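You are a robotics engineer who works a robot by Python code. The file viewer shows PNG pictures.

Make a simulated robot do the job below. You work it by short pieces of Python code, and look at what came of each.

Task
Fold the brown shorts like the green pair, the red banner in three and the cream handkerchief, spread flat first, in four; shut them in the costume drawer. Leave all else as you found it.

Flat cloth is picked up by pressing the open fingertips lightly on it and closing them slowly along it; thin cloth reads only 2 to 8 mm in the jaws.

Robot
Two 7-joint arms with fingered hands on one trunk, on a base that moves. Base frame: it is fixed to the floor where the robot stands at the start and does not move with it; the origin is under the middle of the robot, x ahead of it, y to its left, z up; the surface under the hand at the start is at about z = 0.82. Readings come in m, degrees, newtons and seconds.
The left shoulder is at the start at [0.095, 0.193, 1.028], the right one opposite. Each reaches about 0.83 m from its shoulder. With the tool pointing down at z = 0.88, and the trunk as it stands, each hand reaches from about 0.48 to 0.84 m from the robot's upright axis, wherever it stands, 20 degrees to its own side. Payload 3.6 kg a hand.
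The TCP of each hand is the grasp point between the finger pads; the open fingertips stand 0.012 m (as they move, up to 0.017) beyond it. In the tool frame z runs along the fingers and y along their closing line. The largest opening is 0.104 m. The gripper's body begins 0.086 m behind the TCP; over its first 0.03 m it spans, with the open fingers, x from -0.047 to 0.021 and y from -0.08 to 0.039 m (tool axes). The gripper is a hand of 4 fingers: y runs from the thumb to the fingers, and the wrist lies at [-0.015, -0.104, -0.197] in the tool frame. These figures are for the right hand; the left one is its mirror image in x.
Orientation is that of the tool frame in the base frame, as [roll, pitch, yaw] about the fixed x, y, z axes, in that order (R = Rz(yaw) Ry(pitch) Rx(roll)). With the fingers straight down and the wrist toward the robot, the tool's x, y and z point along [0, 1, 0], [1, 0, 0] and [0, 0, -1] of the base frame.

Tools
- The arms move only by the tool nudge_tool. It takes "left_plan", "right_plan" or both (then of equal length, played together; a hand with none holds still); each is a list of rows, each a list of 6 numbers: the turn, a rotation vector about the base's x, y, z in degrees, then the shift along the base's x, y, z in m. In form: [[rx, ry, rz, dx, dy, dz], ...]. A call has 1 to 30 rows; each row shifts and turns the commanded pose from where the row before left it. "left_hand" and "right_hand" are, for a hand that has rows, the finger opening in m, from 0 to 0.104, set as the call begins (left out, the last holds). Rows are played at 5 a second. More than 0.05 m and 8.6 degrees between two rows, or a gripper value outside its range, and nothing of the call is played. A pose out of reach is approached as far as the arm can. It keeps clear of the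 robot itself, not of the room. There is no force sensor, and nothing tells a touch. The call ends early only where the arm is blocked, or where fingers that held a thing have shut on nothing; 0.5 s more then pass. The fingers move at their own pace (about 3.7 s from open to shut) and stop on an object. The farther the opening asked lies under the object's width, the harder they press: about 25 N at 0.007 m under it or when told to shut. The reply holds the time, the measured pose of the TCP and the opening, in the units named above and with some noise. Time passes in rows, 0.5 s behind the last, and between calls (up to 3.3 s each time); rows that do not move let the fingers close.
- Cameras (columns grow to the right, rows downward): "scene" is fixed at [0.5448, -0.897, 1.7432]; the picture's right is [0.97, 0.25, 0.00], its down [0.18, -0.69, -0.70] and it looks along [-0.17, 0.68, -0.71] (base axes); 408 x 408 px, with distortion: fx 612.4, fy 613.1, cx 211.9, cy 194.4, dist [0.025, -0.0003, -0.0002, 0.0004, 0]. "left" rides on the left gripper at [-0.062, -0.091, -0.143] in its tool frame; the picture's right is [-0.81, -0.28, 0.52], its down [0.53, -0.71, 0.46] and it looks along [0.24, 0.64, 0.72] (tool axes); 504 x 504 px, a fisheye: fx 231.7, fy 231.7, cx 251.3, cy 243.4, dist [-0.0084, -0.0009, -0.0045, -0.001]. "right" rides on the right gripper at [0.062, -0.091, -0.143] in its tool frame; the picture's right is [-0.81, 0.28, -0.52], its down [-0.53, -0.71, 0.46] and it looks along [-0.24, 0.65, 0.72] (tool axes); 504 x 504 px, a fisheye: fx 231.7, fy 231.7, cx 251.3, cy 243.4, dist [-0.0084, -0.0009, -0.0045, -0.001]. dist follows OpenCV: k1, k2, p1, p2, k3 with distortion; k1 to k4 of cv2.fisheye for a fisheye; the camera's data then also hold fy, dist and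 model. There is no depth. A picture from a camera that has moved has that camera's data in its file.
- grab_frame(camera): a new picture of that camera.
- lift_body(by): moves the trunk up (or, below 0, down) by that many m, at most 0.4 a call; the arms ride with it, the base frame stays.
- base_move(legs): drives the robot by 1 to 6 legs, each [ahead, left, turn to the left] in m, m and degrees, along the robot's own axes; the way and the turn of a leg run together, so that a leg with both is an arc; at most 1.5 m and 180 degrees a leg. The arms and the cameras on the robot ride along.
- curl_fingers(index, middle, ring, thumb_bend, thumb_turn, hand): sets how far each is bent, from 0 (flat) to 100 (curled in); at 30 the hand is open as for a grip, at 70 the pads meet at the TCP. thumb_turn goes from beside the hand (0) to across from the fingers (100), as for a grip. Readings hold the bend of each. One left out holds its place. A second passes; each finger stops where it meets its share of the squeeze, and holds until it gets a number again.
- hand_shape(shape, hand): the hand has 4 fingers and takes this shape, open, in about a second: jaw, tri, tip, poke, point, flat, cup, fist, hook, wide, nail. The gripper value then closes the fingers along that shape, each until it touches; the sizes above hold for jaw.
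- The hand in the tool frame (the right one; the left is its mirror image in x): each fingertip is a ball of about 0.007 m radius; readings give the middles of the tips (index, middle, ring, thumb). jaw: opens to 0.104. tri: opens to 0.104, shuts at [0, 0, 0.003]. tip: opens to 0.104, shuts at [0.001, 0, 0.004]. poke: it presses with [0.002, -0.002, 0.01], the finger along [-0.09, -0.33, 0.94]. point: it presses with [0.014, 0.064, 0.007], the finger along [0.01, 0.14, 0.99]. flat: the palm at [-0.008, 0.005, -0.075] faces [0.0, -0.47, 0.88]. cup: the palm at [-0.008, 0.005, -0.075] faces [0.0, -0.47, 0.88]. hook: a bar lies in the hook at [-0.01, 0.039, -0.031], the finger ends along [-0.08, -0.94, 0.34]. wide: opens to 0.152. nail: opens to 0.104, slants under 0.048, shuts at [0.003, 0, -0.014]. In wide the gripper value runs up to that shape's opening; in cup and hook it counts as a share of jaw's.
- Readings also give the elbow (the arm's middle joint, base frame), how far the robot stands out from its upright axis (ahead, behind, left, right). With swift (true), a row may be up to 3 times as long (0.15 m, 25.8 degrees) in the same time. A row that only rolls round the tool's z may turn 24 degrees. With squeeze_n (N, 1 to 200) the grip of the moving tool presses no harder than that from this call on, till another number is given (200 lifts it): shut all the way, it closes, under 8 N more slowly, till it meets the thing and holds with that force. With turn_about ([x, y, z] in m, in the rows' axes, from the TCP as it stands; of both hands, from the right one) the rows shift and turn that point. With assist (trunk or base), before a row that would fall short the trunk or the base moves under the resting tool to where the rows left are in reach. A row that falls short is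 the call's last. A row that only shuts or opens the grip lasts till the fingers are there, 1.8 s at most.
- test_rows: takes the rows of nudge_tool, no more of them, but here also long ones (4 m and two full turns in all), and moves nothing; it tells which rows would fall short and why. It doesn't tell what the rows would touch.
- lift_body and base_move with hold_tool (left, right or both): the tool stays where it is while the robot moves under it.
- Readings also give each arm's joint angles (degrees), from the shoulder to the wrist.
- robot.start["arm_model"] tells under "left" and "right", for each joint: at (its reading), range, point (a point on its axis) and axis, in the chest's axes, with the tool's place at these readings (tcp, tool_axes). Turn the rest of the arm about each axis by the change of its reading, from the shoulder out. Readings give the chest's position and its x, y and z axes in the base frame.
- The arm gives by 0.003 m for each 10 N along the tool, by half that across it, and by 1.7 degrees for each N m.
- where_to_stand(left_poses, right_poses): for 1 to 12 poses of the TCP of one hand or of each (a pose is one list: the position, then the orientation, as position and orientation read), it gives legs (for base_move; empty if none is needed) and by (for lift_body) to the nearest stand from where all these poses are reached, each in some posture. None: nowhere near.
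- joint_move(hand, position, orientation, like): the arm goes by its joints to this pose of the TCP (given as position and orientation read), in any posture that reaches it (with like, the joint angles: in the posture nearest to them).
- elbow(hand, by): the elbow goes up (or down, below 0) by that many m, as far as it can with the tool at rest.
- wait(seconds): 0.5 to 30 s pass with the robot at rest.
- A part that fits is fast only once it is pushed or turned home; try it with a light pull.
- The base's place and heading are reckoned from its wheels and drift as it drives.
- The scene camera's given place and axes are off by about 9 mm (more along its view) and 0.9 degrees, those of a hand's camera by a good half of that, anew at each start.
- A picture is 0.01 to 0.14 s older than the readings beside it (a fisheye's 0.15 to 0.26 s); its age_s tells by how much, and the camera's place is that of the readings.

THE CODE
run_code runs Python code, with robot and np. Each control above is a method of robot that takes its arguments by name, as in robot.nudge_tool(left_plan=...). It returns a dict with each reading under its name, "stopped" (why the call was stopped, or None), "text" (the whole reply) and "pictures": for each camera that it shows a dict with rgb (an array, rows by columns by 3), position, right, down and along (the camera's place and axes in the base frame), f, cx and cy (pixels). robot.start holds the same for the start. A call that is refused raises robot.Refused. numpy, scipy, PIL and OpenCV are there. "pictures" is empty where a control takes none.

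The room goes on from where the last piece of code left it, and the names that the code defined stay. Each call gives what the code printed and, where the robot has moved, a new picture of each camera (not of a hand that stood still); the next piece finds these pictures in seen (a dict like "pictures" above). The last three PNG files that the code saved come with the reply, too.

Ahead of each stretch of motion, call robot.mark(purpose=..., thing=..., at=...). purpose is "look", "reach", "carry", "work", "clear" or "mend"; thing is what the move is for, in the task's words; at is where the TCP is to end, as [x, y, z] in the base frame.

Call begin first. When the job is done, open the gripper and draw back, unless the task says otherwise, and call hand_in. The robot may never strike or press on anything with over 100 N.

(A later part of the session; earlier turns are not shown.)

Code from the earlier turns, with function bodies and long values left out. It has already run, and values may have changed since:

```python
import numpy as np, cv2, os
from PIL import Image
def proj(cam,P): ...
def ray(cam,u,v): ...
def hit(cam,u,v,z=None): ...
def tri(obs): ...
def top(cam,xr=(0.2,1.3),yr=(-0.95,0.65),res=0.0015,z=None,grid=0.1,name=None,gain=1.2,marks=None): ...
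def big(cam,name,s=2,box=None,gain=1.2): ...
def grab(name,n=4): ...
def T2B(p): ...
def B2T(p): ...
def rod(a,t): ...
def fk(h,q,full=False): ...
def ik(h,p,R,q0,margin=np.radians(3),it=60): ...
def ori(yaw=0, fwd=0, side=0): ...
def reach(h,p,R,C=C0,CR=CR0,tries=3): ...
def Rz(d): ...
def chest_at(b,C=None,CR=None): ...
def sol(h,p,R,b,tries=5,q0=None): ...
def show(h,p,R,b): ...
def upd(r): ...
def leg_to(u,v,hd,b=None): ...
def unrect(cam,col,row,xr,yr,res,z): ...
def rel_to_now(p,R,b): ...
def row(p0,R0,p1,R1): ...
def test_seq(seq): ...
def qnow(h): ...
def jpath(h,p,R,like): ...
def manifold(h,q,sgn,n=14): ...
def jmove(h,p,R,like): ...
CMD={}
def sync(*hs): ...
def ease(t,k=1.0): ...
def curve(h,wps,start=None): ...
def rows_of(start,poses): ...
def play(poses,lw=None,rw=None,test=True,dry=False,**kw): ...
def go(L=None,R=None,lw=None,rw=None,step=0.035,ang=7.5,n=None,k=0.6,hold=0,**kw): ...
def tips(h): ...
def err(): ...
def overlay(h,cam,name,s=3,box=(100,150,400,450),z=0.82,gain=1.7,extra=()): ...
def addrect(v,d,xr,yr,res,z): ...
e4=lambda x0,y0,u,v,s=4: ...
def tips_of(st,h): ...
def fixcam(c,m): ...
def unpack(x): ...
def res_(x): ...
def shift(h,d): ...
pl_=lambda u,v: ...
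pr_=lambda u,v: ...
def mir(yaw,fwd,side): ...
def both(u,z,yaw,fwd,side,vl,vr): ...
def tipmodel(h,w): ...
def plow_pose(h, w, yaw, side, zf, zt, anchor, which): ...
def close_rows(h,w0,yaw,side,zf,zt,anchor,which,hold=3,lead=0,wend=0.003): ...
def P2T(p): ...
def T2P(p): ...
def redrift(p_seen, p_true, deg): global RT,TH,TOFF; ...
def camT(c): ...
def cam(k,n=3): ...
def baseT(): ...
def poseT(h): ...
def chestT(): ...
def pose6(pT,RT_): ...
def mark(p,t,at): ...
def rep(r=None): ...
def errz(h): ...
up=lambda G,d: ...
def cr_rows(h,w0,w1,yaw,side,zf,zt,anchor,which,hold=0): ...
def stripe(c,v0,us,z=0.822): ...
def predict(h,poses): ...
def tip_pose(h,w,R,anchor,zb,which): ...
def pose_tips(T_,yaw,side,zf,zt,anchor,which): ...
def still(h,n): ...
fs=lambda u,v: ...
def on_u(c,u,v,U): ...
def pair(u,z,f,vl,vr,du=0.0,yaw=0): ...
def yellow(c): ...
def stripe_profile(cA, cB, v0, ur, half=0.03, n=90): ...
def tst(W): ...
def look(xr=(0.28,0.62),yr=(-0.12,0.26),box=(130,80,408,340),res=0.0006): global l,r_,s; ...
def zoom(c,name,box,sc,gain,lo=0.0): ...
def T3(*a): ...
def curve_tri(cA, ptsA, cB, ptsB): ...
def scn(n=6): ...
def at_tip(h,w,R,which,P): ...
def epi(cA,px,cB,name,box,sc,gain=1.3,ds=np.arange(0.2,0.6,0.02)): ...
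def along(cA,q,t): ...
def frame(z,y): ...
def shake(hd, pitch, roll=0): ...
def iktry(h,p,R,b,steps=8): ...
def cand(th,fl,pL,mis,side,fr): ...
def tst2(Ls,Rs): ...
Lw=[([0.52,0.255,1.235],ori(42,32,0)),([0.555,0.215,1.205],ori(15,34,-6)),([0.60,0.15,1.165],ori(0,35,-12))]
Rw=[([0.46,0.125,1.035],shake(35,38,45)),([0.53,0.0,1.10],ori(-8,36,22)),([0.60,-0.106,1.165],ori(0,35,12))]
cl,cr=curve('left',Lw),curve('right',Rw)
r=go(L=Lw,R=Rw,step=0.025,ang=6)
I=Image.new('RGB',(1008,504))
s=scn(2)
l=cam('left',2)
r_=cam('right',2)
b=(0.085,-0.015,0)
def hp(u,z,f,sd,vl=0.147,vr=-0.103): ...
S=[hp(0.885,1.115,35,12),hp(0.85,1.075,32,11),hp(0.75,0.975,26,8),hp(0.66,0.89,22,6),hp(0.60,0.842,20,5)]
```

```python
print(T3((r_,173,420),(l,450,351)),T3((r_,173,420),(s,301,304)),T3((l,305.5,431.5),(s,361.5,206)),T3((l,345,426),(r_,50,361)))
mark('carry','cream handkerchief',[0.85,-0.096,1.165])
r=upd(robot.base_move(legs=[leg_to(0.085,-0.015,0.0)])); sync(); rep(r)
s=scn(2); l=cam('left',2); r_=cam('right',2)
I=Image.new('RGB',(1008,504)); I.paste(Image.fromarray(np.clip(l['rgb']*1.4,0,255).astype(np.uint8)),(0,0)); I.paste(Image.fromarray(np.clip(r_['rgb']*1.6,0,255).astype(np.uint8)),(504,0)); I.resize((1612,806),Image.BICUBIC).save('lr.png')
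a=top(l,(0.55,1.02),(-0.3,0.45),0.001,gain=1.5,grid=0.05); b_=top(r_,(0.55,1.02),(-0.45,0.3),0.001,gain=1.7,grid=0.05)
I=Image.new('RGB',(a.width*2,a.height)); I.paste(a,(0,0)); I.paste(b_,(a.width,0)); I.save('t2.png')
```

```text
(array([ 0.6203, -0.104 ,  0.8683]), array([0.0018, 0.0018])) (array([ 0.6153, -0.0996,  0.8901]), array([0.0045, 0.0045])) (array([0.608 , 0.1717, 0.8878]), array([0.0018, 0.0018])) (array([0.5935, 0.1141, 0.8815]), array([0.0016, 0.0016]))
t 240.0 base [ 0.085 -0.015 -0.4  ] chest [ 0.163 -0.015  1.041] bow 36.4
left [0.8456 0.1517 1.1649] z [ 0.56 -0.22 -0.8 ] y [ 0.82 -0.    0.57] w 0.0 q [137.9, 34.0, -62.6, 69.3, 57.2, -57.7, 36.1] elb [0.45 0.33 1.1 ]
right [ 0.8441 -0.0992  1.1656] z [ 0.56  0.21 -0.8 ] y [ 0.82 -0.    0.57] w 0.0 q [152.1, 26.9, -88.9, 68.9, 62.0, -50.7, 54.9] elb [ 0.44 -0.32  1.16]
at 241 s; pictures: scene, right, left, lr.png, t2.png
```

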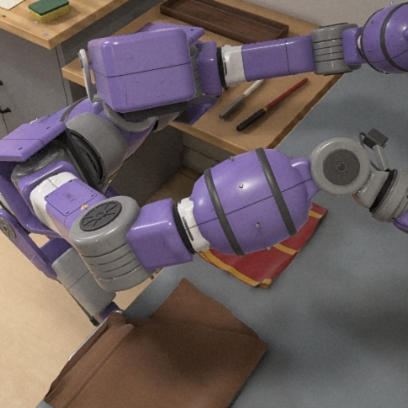

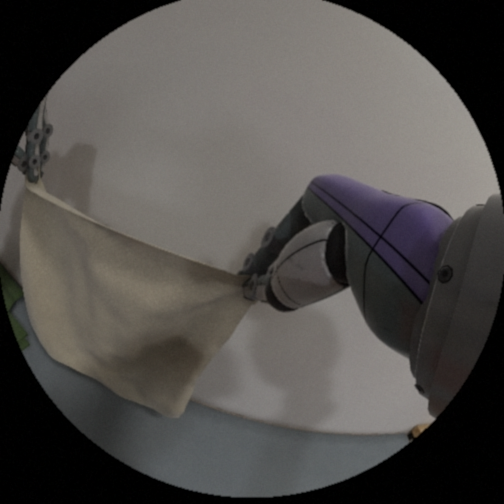

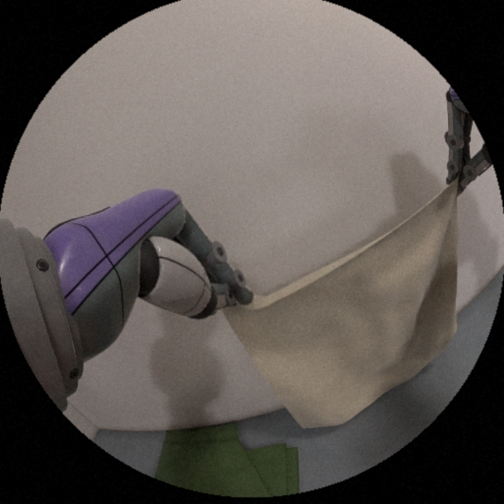

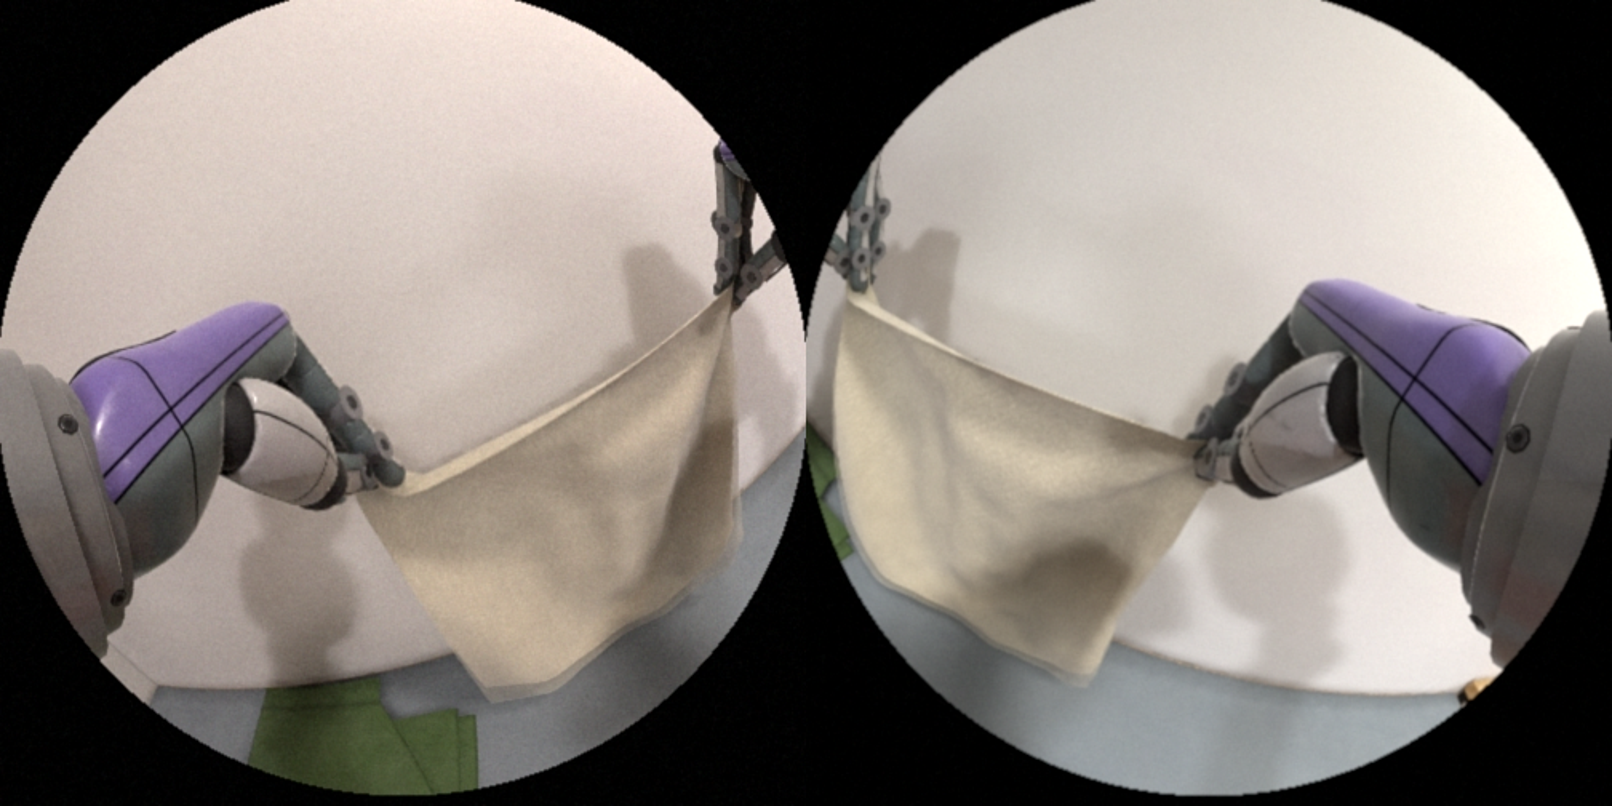

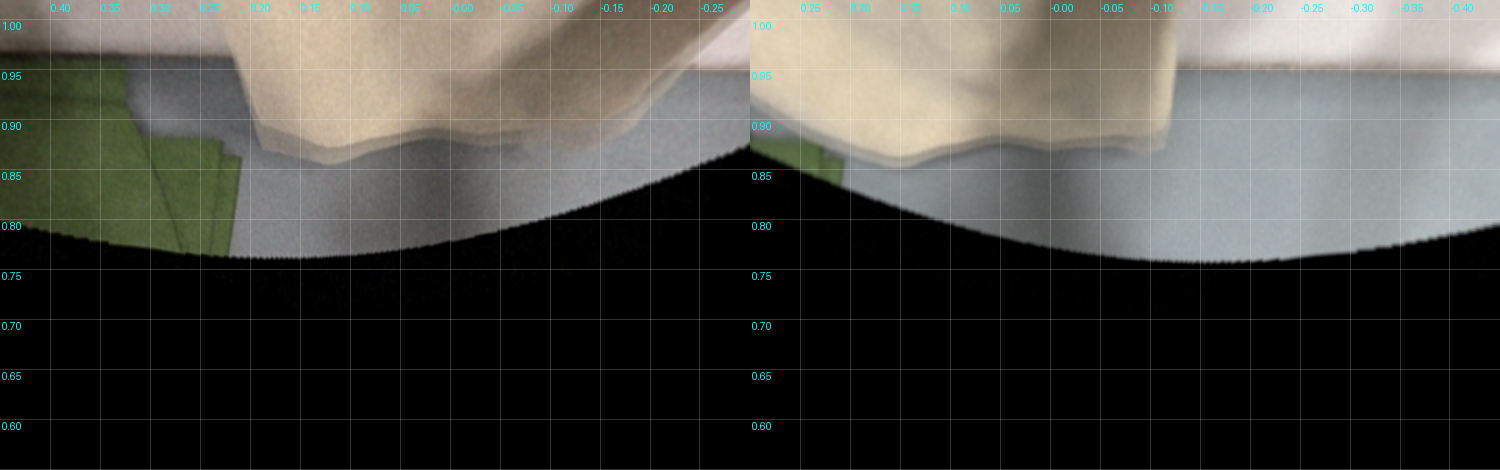

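```python
def hp(u,z,f,sd,vl=0.150,vr=-0.100): return ([u,vl,z],ori(0,f,-sd)),([u,vr,z],ori(0,f,sd))
S0=hp(0.908,1.125,36,12)
S=[hp(0.89,1.098,35,12),hp(0.84,1.053,31,11),hp(0.75,0.973,26,8),hp(0.66,0.893,22,6),hp(0.597,0.841,20,5)]
print(tst([S0]+S)); pL_,pR_=predict('left',[w[0] for w in [S0]+S]),predict('right',[w[1] for w in [S0]+S]); print(pL_,pR_)
if min(pL_[0],pR_[0])>0.89 and min(pL_[1],pR_[1])>0.9:
    mark('work','cream handkerchief',S[-1][1][0])
    r=go(L=[S0[0]],R=[S0[1]],step=0.016,k=1.0)
    if r is not None:
        r=go(L=[w[0] for w in S],R=[w[1] for w in S],step=0.02)
        rep(r); look(xr=(0.5,0.98),yr=(-0.2,0.25),res=0.0007,box=(200,120,408,380))
```

```text
every row is in reach
(np.float64(0.909), np.float64(0.916), array([103.,  66., -75., 141.,  25., -74.,  81.])) (np.float64(0.935), np.float64(0.982), array([ 132.,   47., -105.,  139.,   26.,  -82.,  103.]))
t 251.4 base [ 0.085 -0.015 -0.4  ] chest [ 0.163 -0.015  1.041] bow 36.4
left [0.5976 0.1489 0.8412] z [ 0.34 -0.09 -0.93] y [ 0.94 -0.    0.35] w 0.0 q [102.0, 65.9, -73.2, 141.1, 25.0, -74.3, 80.4] elb [0.32 0.45 0.97]
right [ 0.598  -0.1001  0.841 ] z [ 0.34  0.09 -0.93] y [ 0.94 -0.    0.35] w 0.0 q [130.0, 47.0, -103.5, 138.6, 25.3, -82.4, 101.7] elb [ 0.41 -0.42  1.04]
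at 251 s; pictures: scene, right, left, s.png, lr.png, t2.png
```

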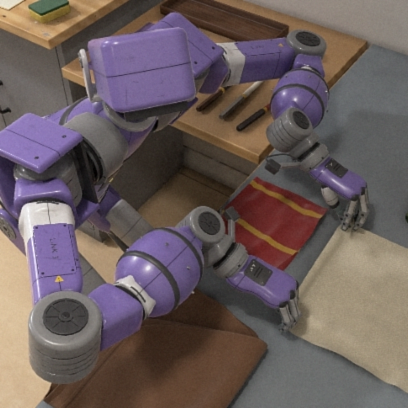

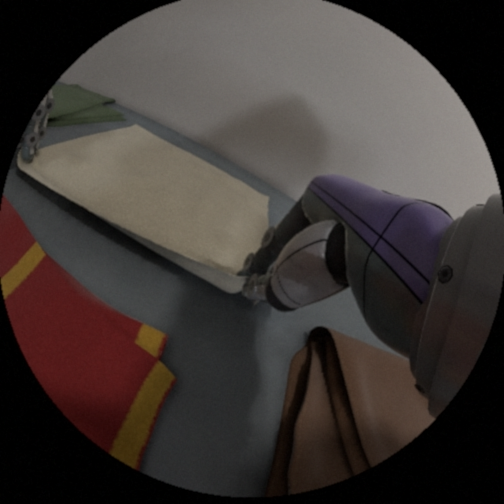

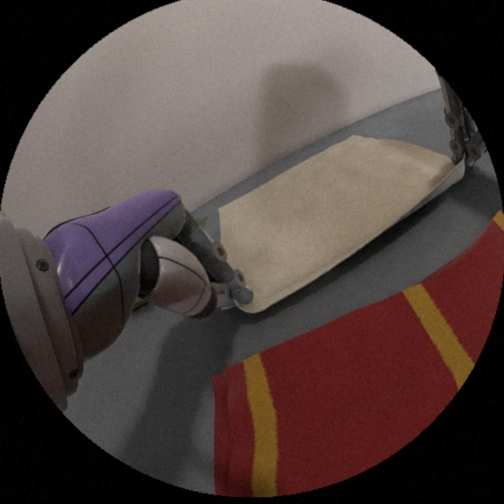

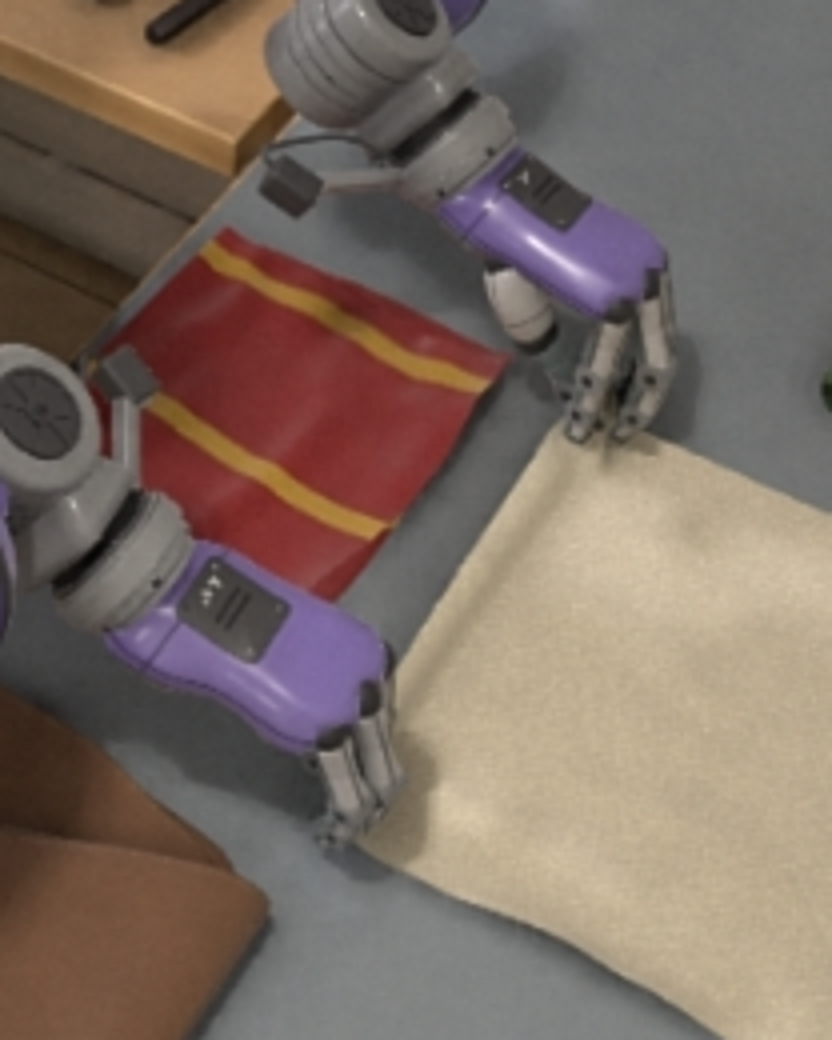

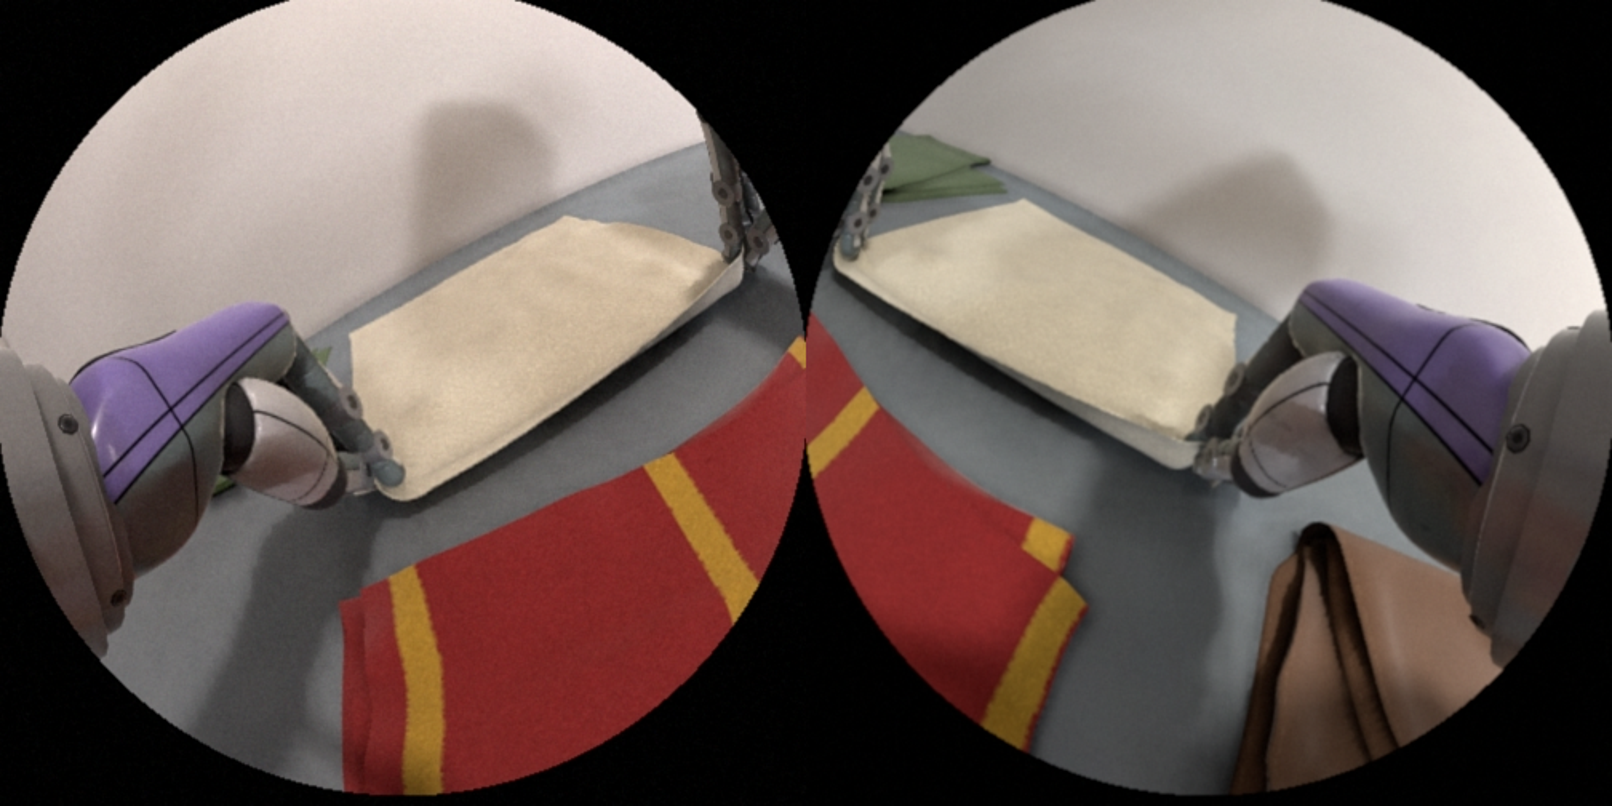

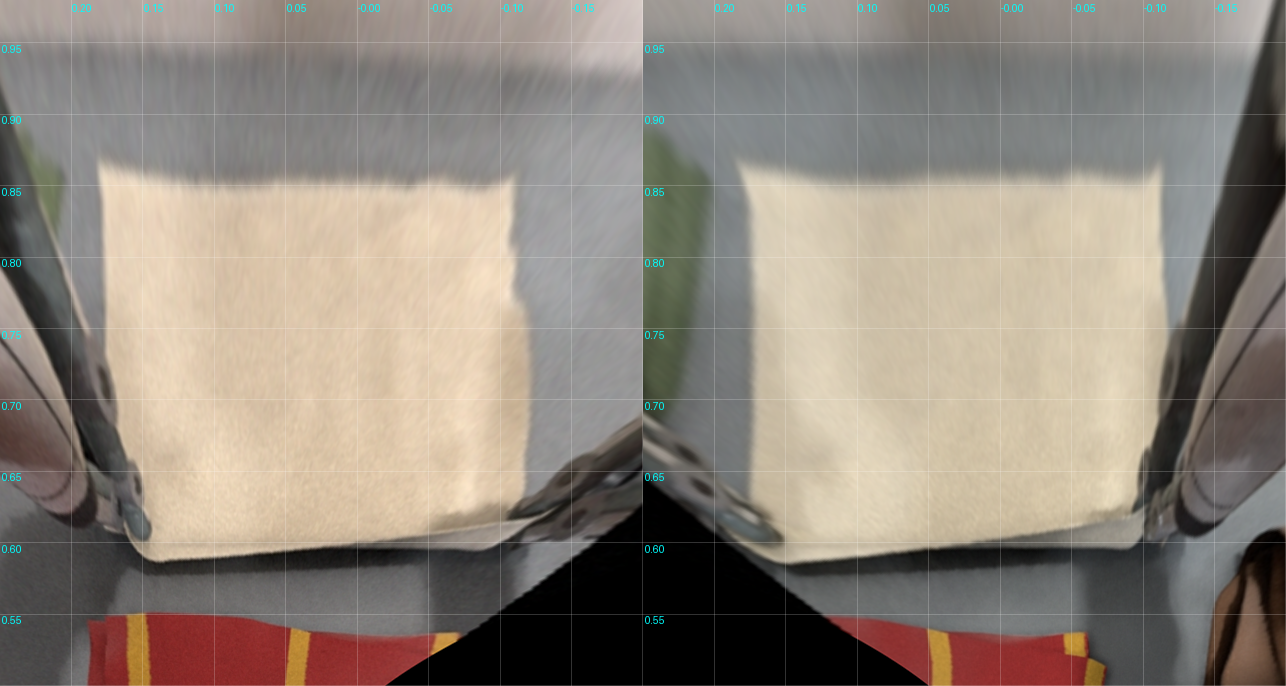

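```python
a=hp(0.592,0.843,15,4,0.152,-0.102); b=hp(0.586,0.847,9,3,0.156,-0.106); c=hp(0.60,0.885,7,2,0.156,-0.104); d=hp(0.70,0.91,4,0,0.152,-0.088)
print(tst([a,b,c,d]))
mark('clear','cream handkerchief',d[1][0])
r=go(L=[a[0],b[0]],R=[a[1],b[1]],lw=0.03,rw=0.03,n=5,k=0.3)
if r is not None:
    r=go(L=[c[0],d[0]],R=[c[1],d[1]],lw=0.07,rw=0.07,step=0.022)
    rep(r); look(xr=(0.53,0.93),yr=(-0.17,0.23),res=0.0006,box=(200,120,408,380))
```

```text
every row is in reach
t 255.8 base [ 0.085 -0.015 -0.4  ] chest [ 0.163 -0.015  1.04 ] bow 36.4
left [0.6997 0.151  0.9095] z [ 0.07 -0.   -1.  ] y [ 1.   -0.    0.07] w 0.0696 q [120.7, 47.1, -69.5, 106.1, 56.5, -83.5, 55.3] elb [0.41 0.39 1.01]
right [ 0.6997 -0.0882  0.9092] z [ 0.07  0.   -1.  ] y [1.   0.   0.07] w 0.0686 q [139.8, 34.1, -94.4, 102.3, 63.0, -75.9, 72.2] elb [ 0.45 -0.36  1.09]
at 256 s; pictures: scene, right, left, s.png, lr.png, t2.png
```

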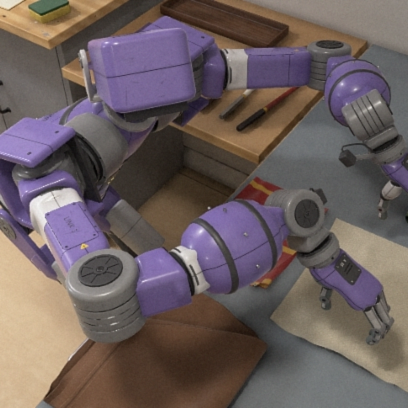

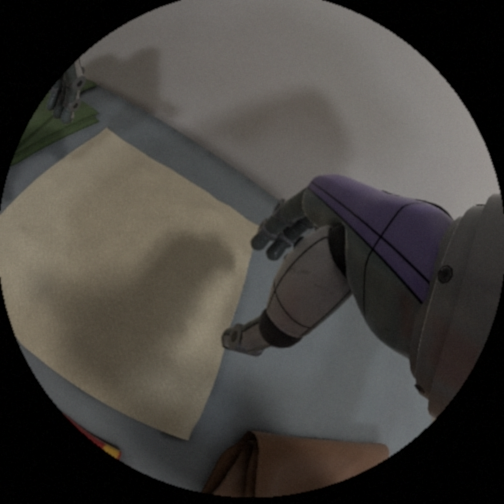

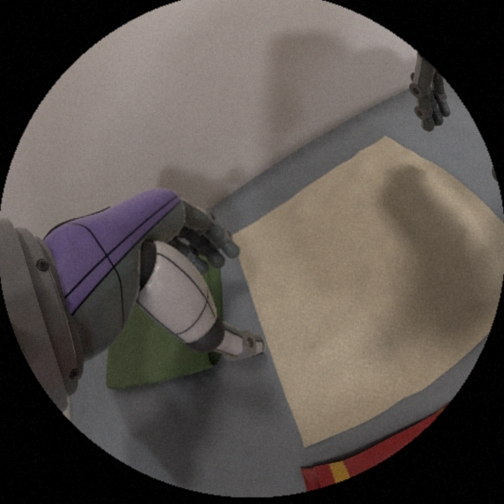

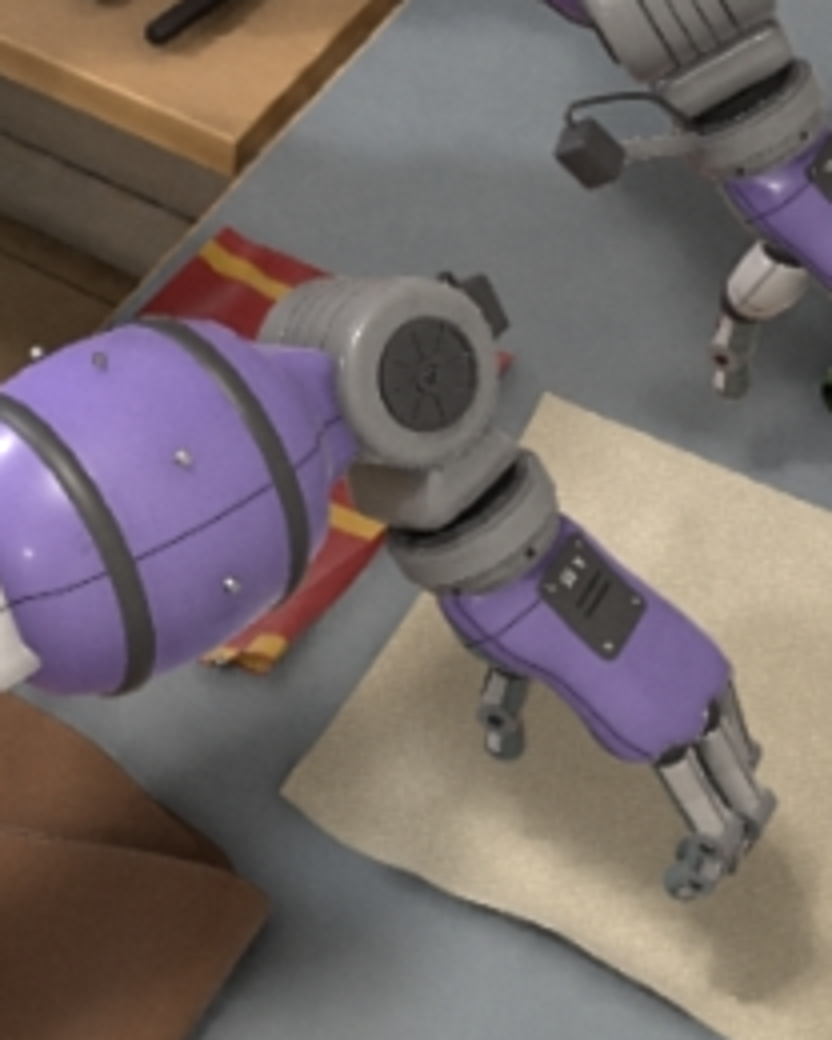

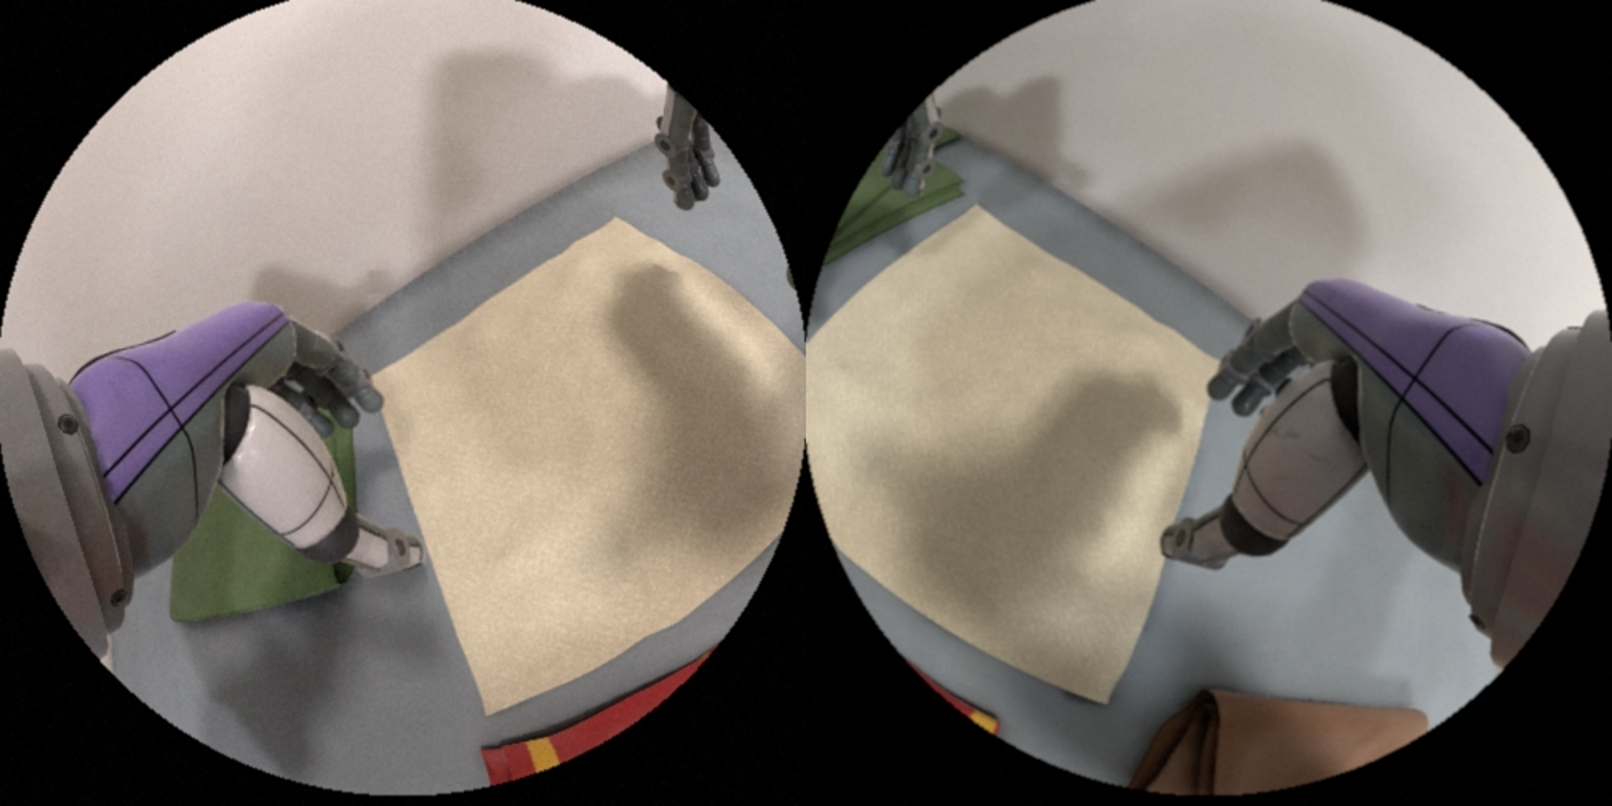

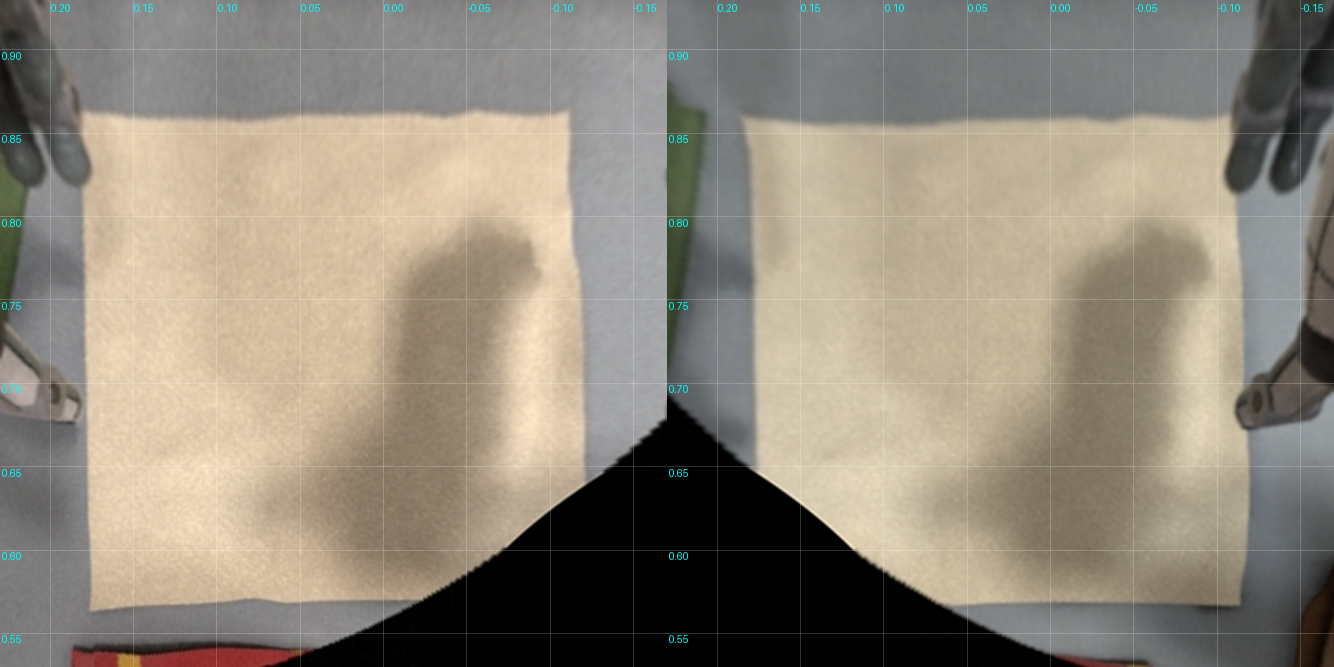

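```python
r=upd(robot.wait(seconds=1.0))
w=0.062; uc=0.714
pl,Rl,f1=plow_pose('left',w,0,0,0.8207,0.8207,(uc-0.0385,0.158),3); pr,Rr,f2=plow_pose('right',w,0,0,0.8207,0.8207,(uc-0.0385,-0.096),3)
GL=(pl,Rl);GR=(pr,Rr); print(pl,f1,pr,f2, predict('left',[GL]),predict('right',[GR]))
mark('reach','cream handkerchief',pr)
r=go(L=[up(GL,0.03),up(GL,0.004)],R=[up(GR,0.03),up(GR,0.004)],lw=w,rw=w,step=0.02)
r=play({'left':[up(GL,0.002),GL],'right':[up(GR,0.002),GR]})
rep(r); print(errz('left'),errz('right')); print(np.round(tips('left'),4),np.round(tips('right'),4))
l=cam('left',3); r_=cam('right',3)
overlay('left',l,'a.png',z=None,box=(130,150,430,450)); overlay('right',r_,'b.png',z=None,box=(80,150,380,450))
```

```text
[0.7144417  0.158      0.83138019] 1.0 [ 0.7144417  -0.096       0.83138019] 1.0 (np.float64(0.935), np.float64(0.925), array([114.,  46., -73., 101.,  52., -76.,  54.])) (np.float64(0.962), np.float64(0.993), array([132.,  33., -98.,  98.,  58., -70.,  72.]))
t 259.3 base [ 0.085 -0.015 -0.4  ] chest [ 0.163 -0.015  1.041] bow 36.4
left [0.7142 0.1569 0.8325] z [ 0.02 -0.   -1.  ] y [1.   0.   0.02] w 0.0605 q [113.6, 46.3, -73.0, 101.2, 52.3, -76.0, 54.5] elb [0.41 0.38 0.99]
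right [ 0.7145 -0.0966  0.8329] z [ 0.02 -0.   -1.  ] y [ 1.   -0.    0.02] w 0.0618 q [132.4, 33.3, -98.4, 98.0, 57.9, -69.7, 72.6] elb [ 0.45 -0.36  1.05]
0.001119813063476749 0.0015198130634767049
[[0.7518 0.1513 0.8291]
 [0.7523 0.168  0.8302]
 [0.7537 0.1832 0.833 ]
 [0.6754 0.1578 0.8283]] [[ 0.7523 -0.0899  0.8306]
 [ 0.7527 -0.1071  0.8296]
 [ 0.7523 -0.1233  0.8337]
 [ 0.6753 -0.0958  0.8296]]
at 259 s; pictures: scene, right, left, a.png, b.png
```

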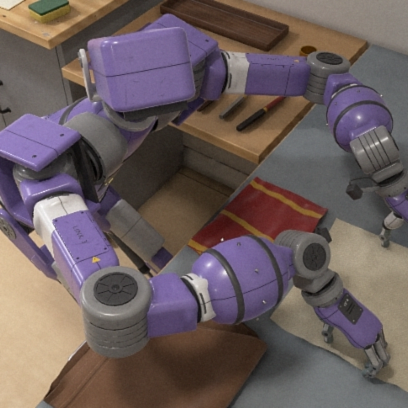

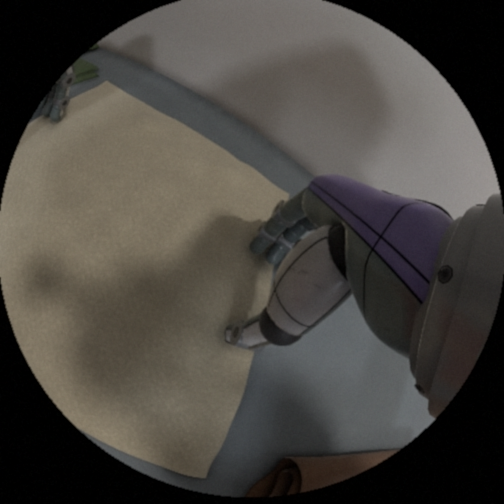

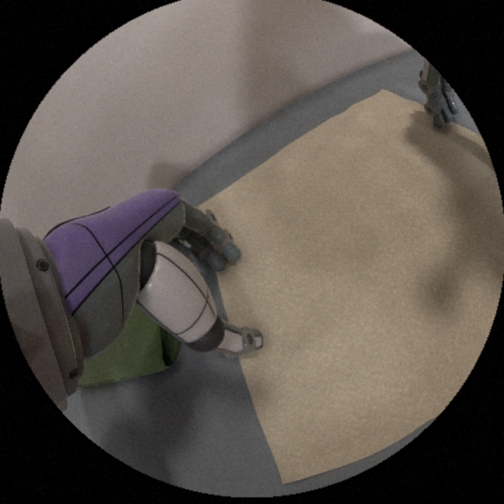

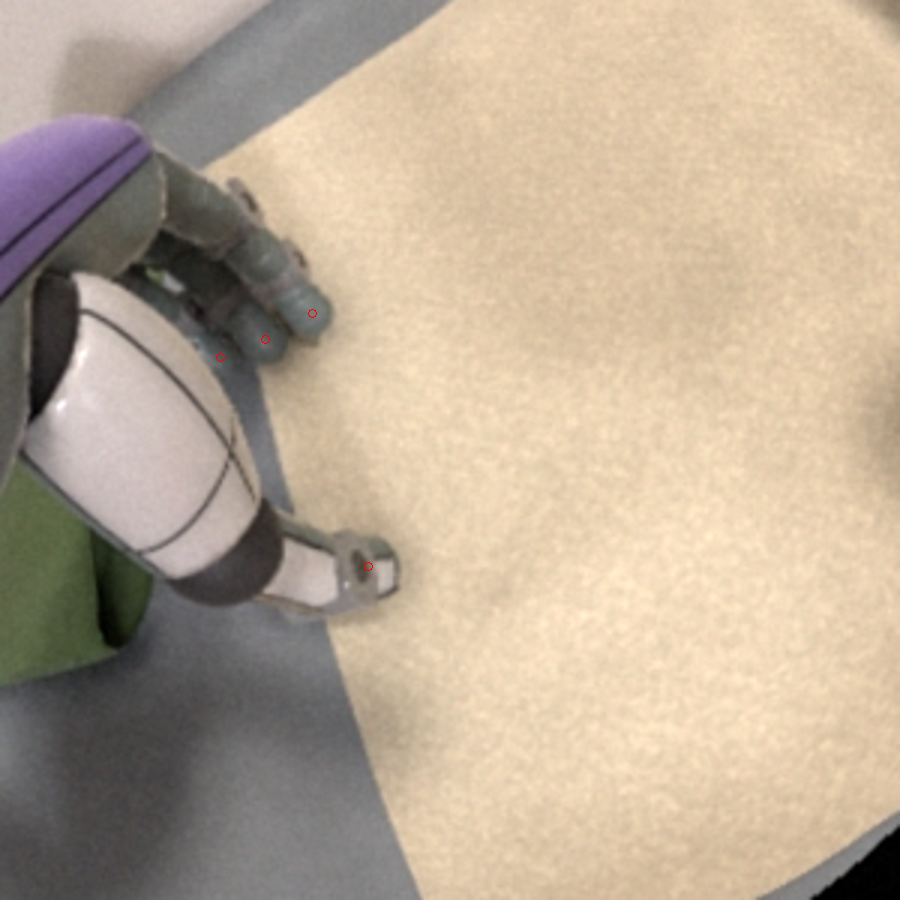

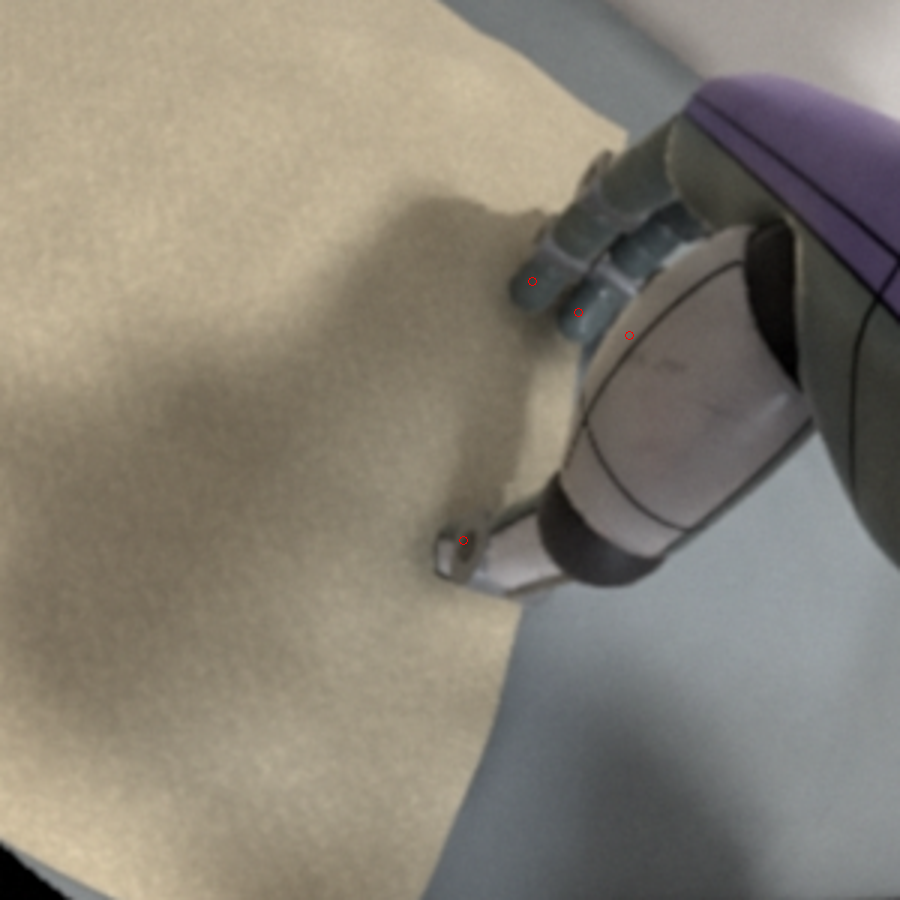

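```python
mark('work','cream handkerchief',pr)
r=play({'left':still('left',12),'right':still('right',12)},lw=0.0,rw=0.0)
rep(r); print(errz('left'),errz('right'))
look(xr=(0.53,0.93),yr=(-0.17,0.23),res=0.0006,box=(230,170,408,408))
```

```text
t 264.8 base [ 0.085 -0.015 -0.4  ] chest [ 0.163 -0.015  1.041] bow 36.4
left [0.7144 0.1569 0.8334] z [ 0.02 -0.   -1.  ] y [1.   0.   0.02] w 0.0 q [113.6, 46.3, -73.0, 101.2, 52.3, -75.9, 54.5] elb [0.41 0.38 0.99]
right [ 0.7143 -0.0959  0.8336] z [ 0.02 -0.   -1.  ] y [ 1.   -0.    0.02] w 0.0 q [132.4, 33.3, -98.3, 98.1, 57.8, -69.7, 72.6] elb [ 0.45 -0.36  1.05]
0.002019813063476761 0.002219813063476739
at 265 s; pictures: scene, right, left, s.png, lr.png, t2.png
```

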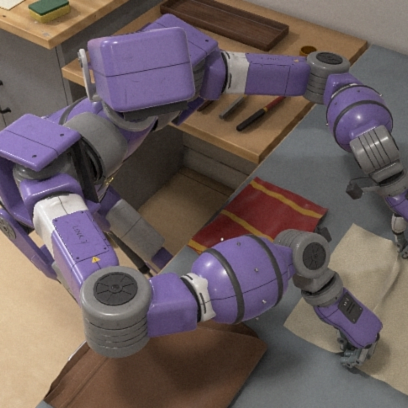

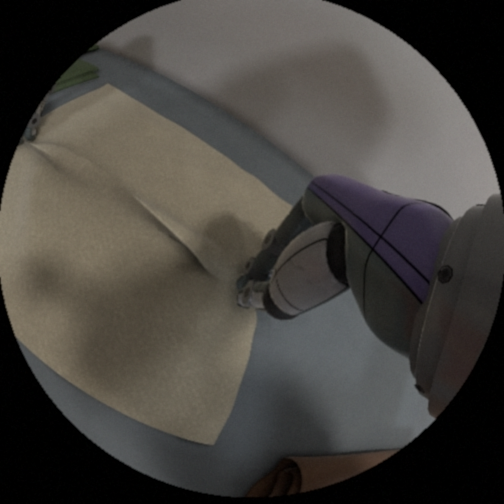

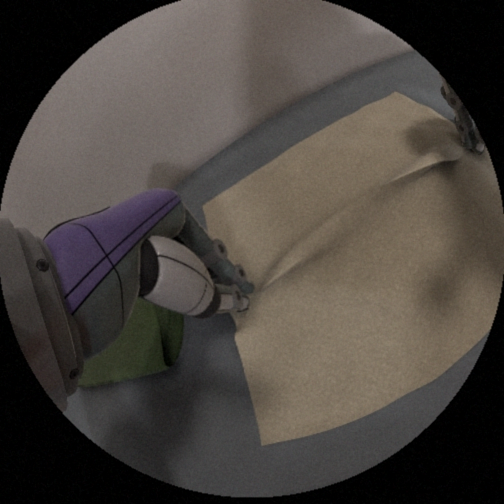

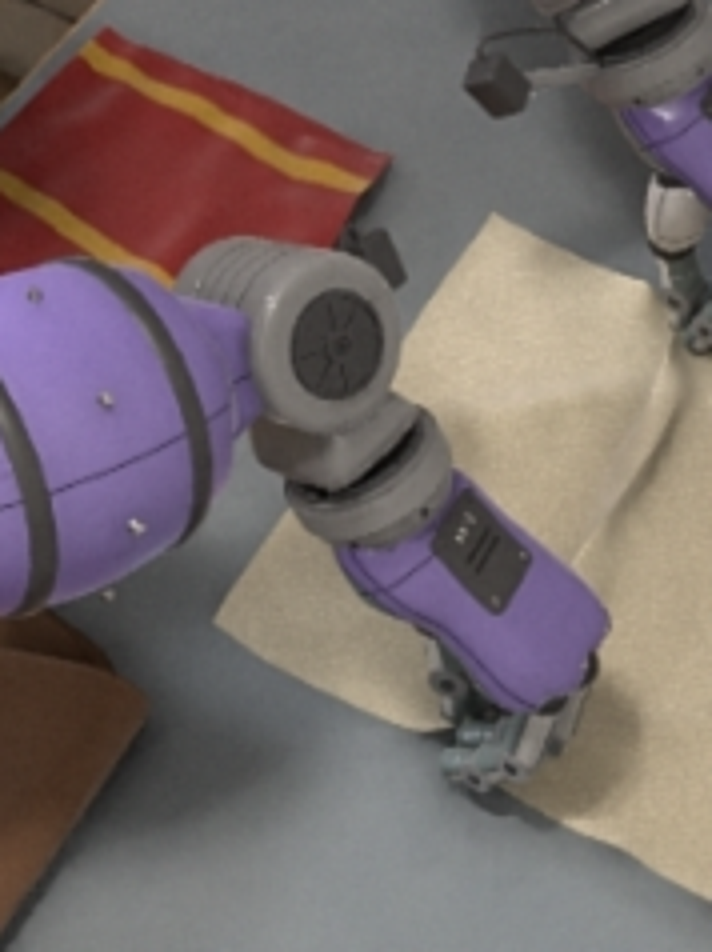

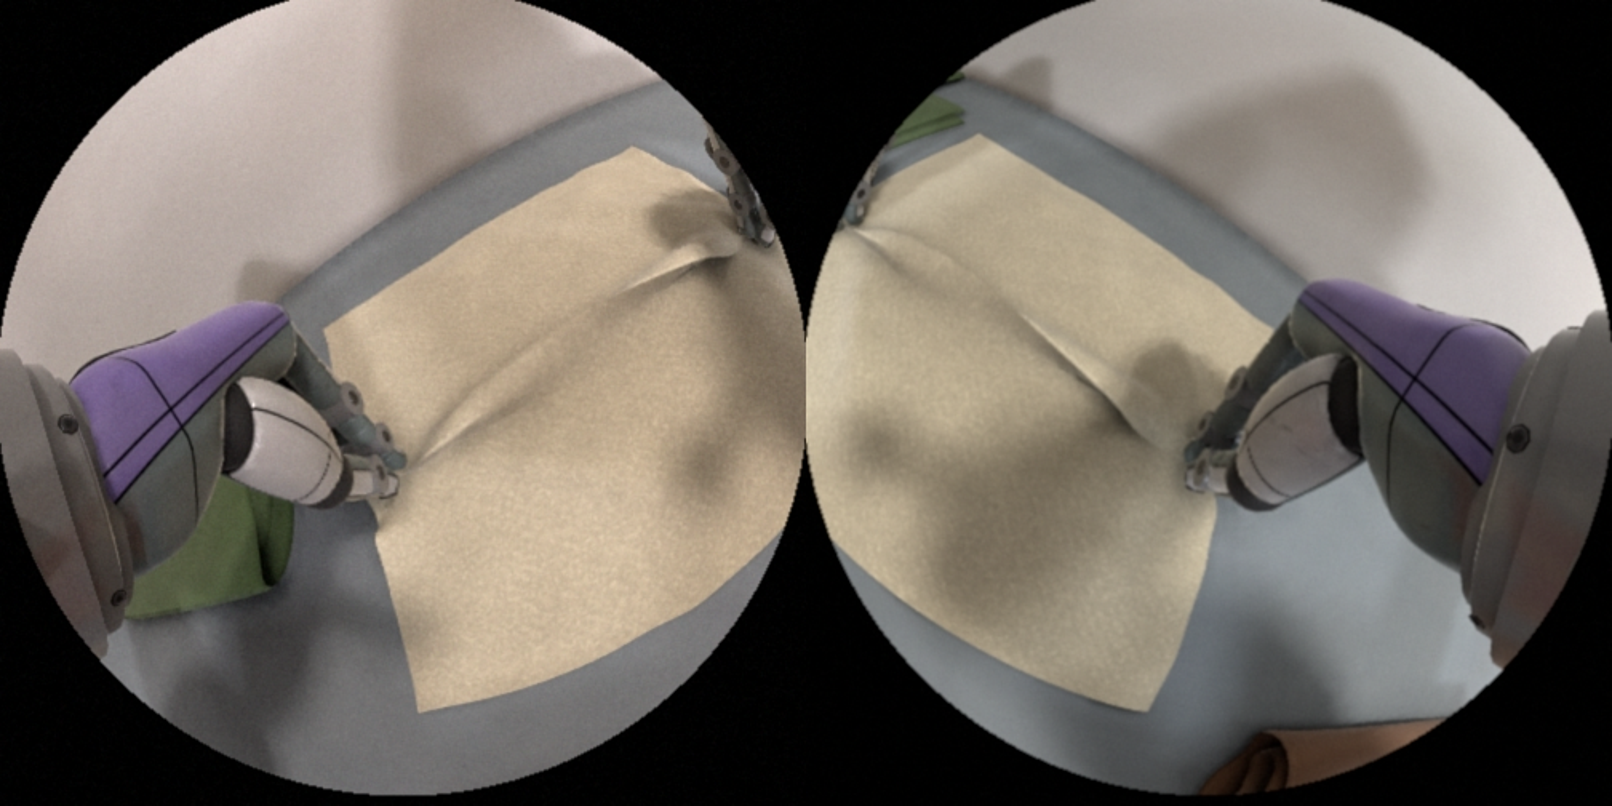

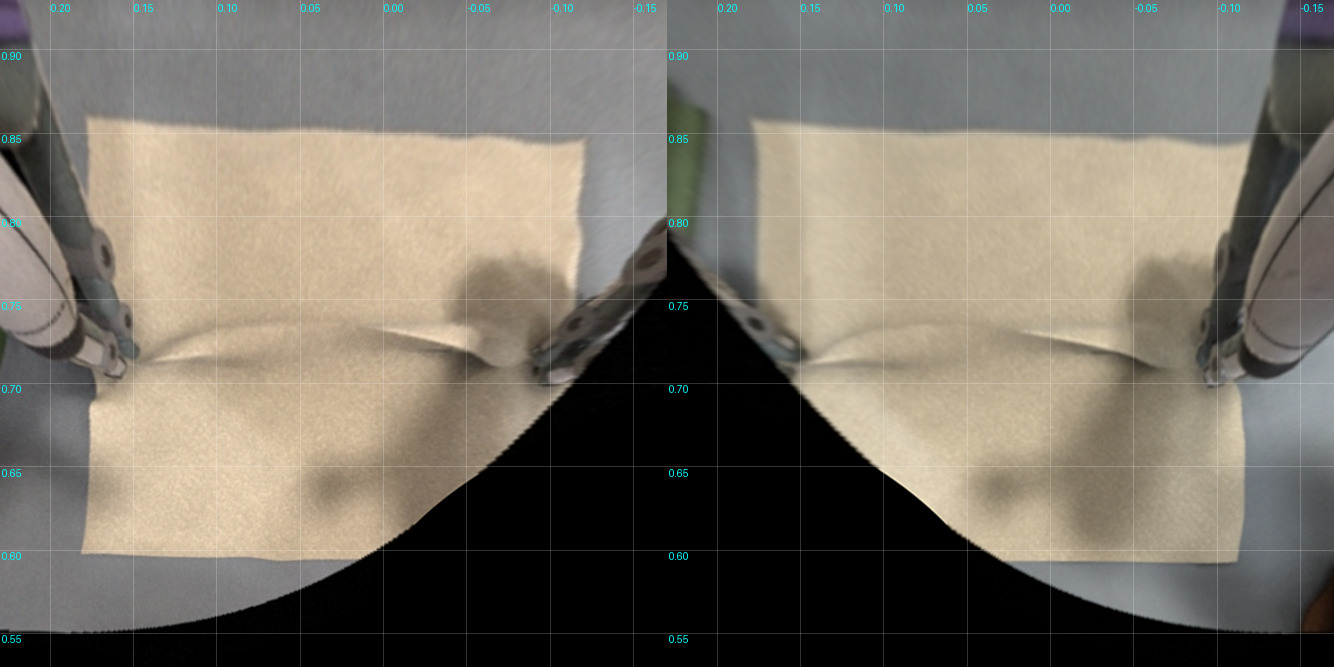

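```python
w=0.05
pl,Rl,f1=plow_pose('left',w,0,0,0.8203,0.8212,(0.728-0.0325,0.158),3); GL=(pl,Rl); print(pl,f1)
mark('mend','cream handkerchief',pl)
r=go(L=[(CMD['left'][0]+[0.002,0,0.007],CMD['left'][1]),up(GL,0.008)],lw=w,n=8,k=0.2)
rep(r)
l=cam('left',3); r_=cam('right',3)
a=top(l,(0.55,0.9),(-0.17,0.23),0.0006,gain=1.4,grid=0.05); b_=top(r_,(0.55,0.9),(-0.17,0.23),0.0006,gain=1.7,grid=0.05)
I=Image.new('RGB',(a.width*2,a.height)); I.paste(a,(0,0)); I.paste(b_,(a.width,0)); I.save('t2.png')
overlay('left',l,'a.png',z=0.8215,box=(130,150,430,450),gain=1.4)
```

```text
[0.7284866  0.158      0.83134396] 0.25
t 266.8 base [ 0.085 -0.015 -0.4  ] chest [ 0.163 -0.015  1.041] bow 36.4
left [0.7286 0.1573 0.8393] z [ 0.01 -0.   -1.  ] y [ 1.   -0.    0.01] w 0.0507 q [114.7, 44.1, -72.5, 96.5, 53.8, -76.2, 51.5] elb [0.42 0.37 0.99]
right [ 0.7145 -0.0959  0.8336] z [ 0.02 -0.   -1.  ] y [ 1.   -0.    0.02] w 0.0 q [132.5, 33.3, -98.3, 98.1, 57.9, -69.7, 72.6] elb [ 0.45 -0.36  1.05]
at 267 s; pictures: scene, left, t2.png, a.png
```

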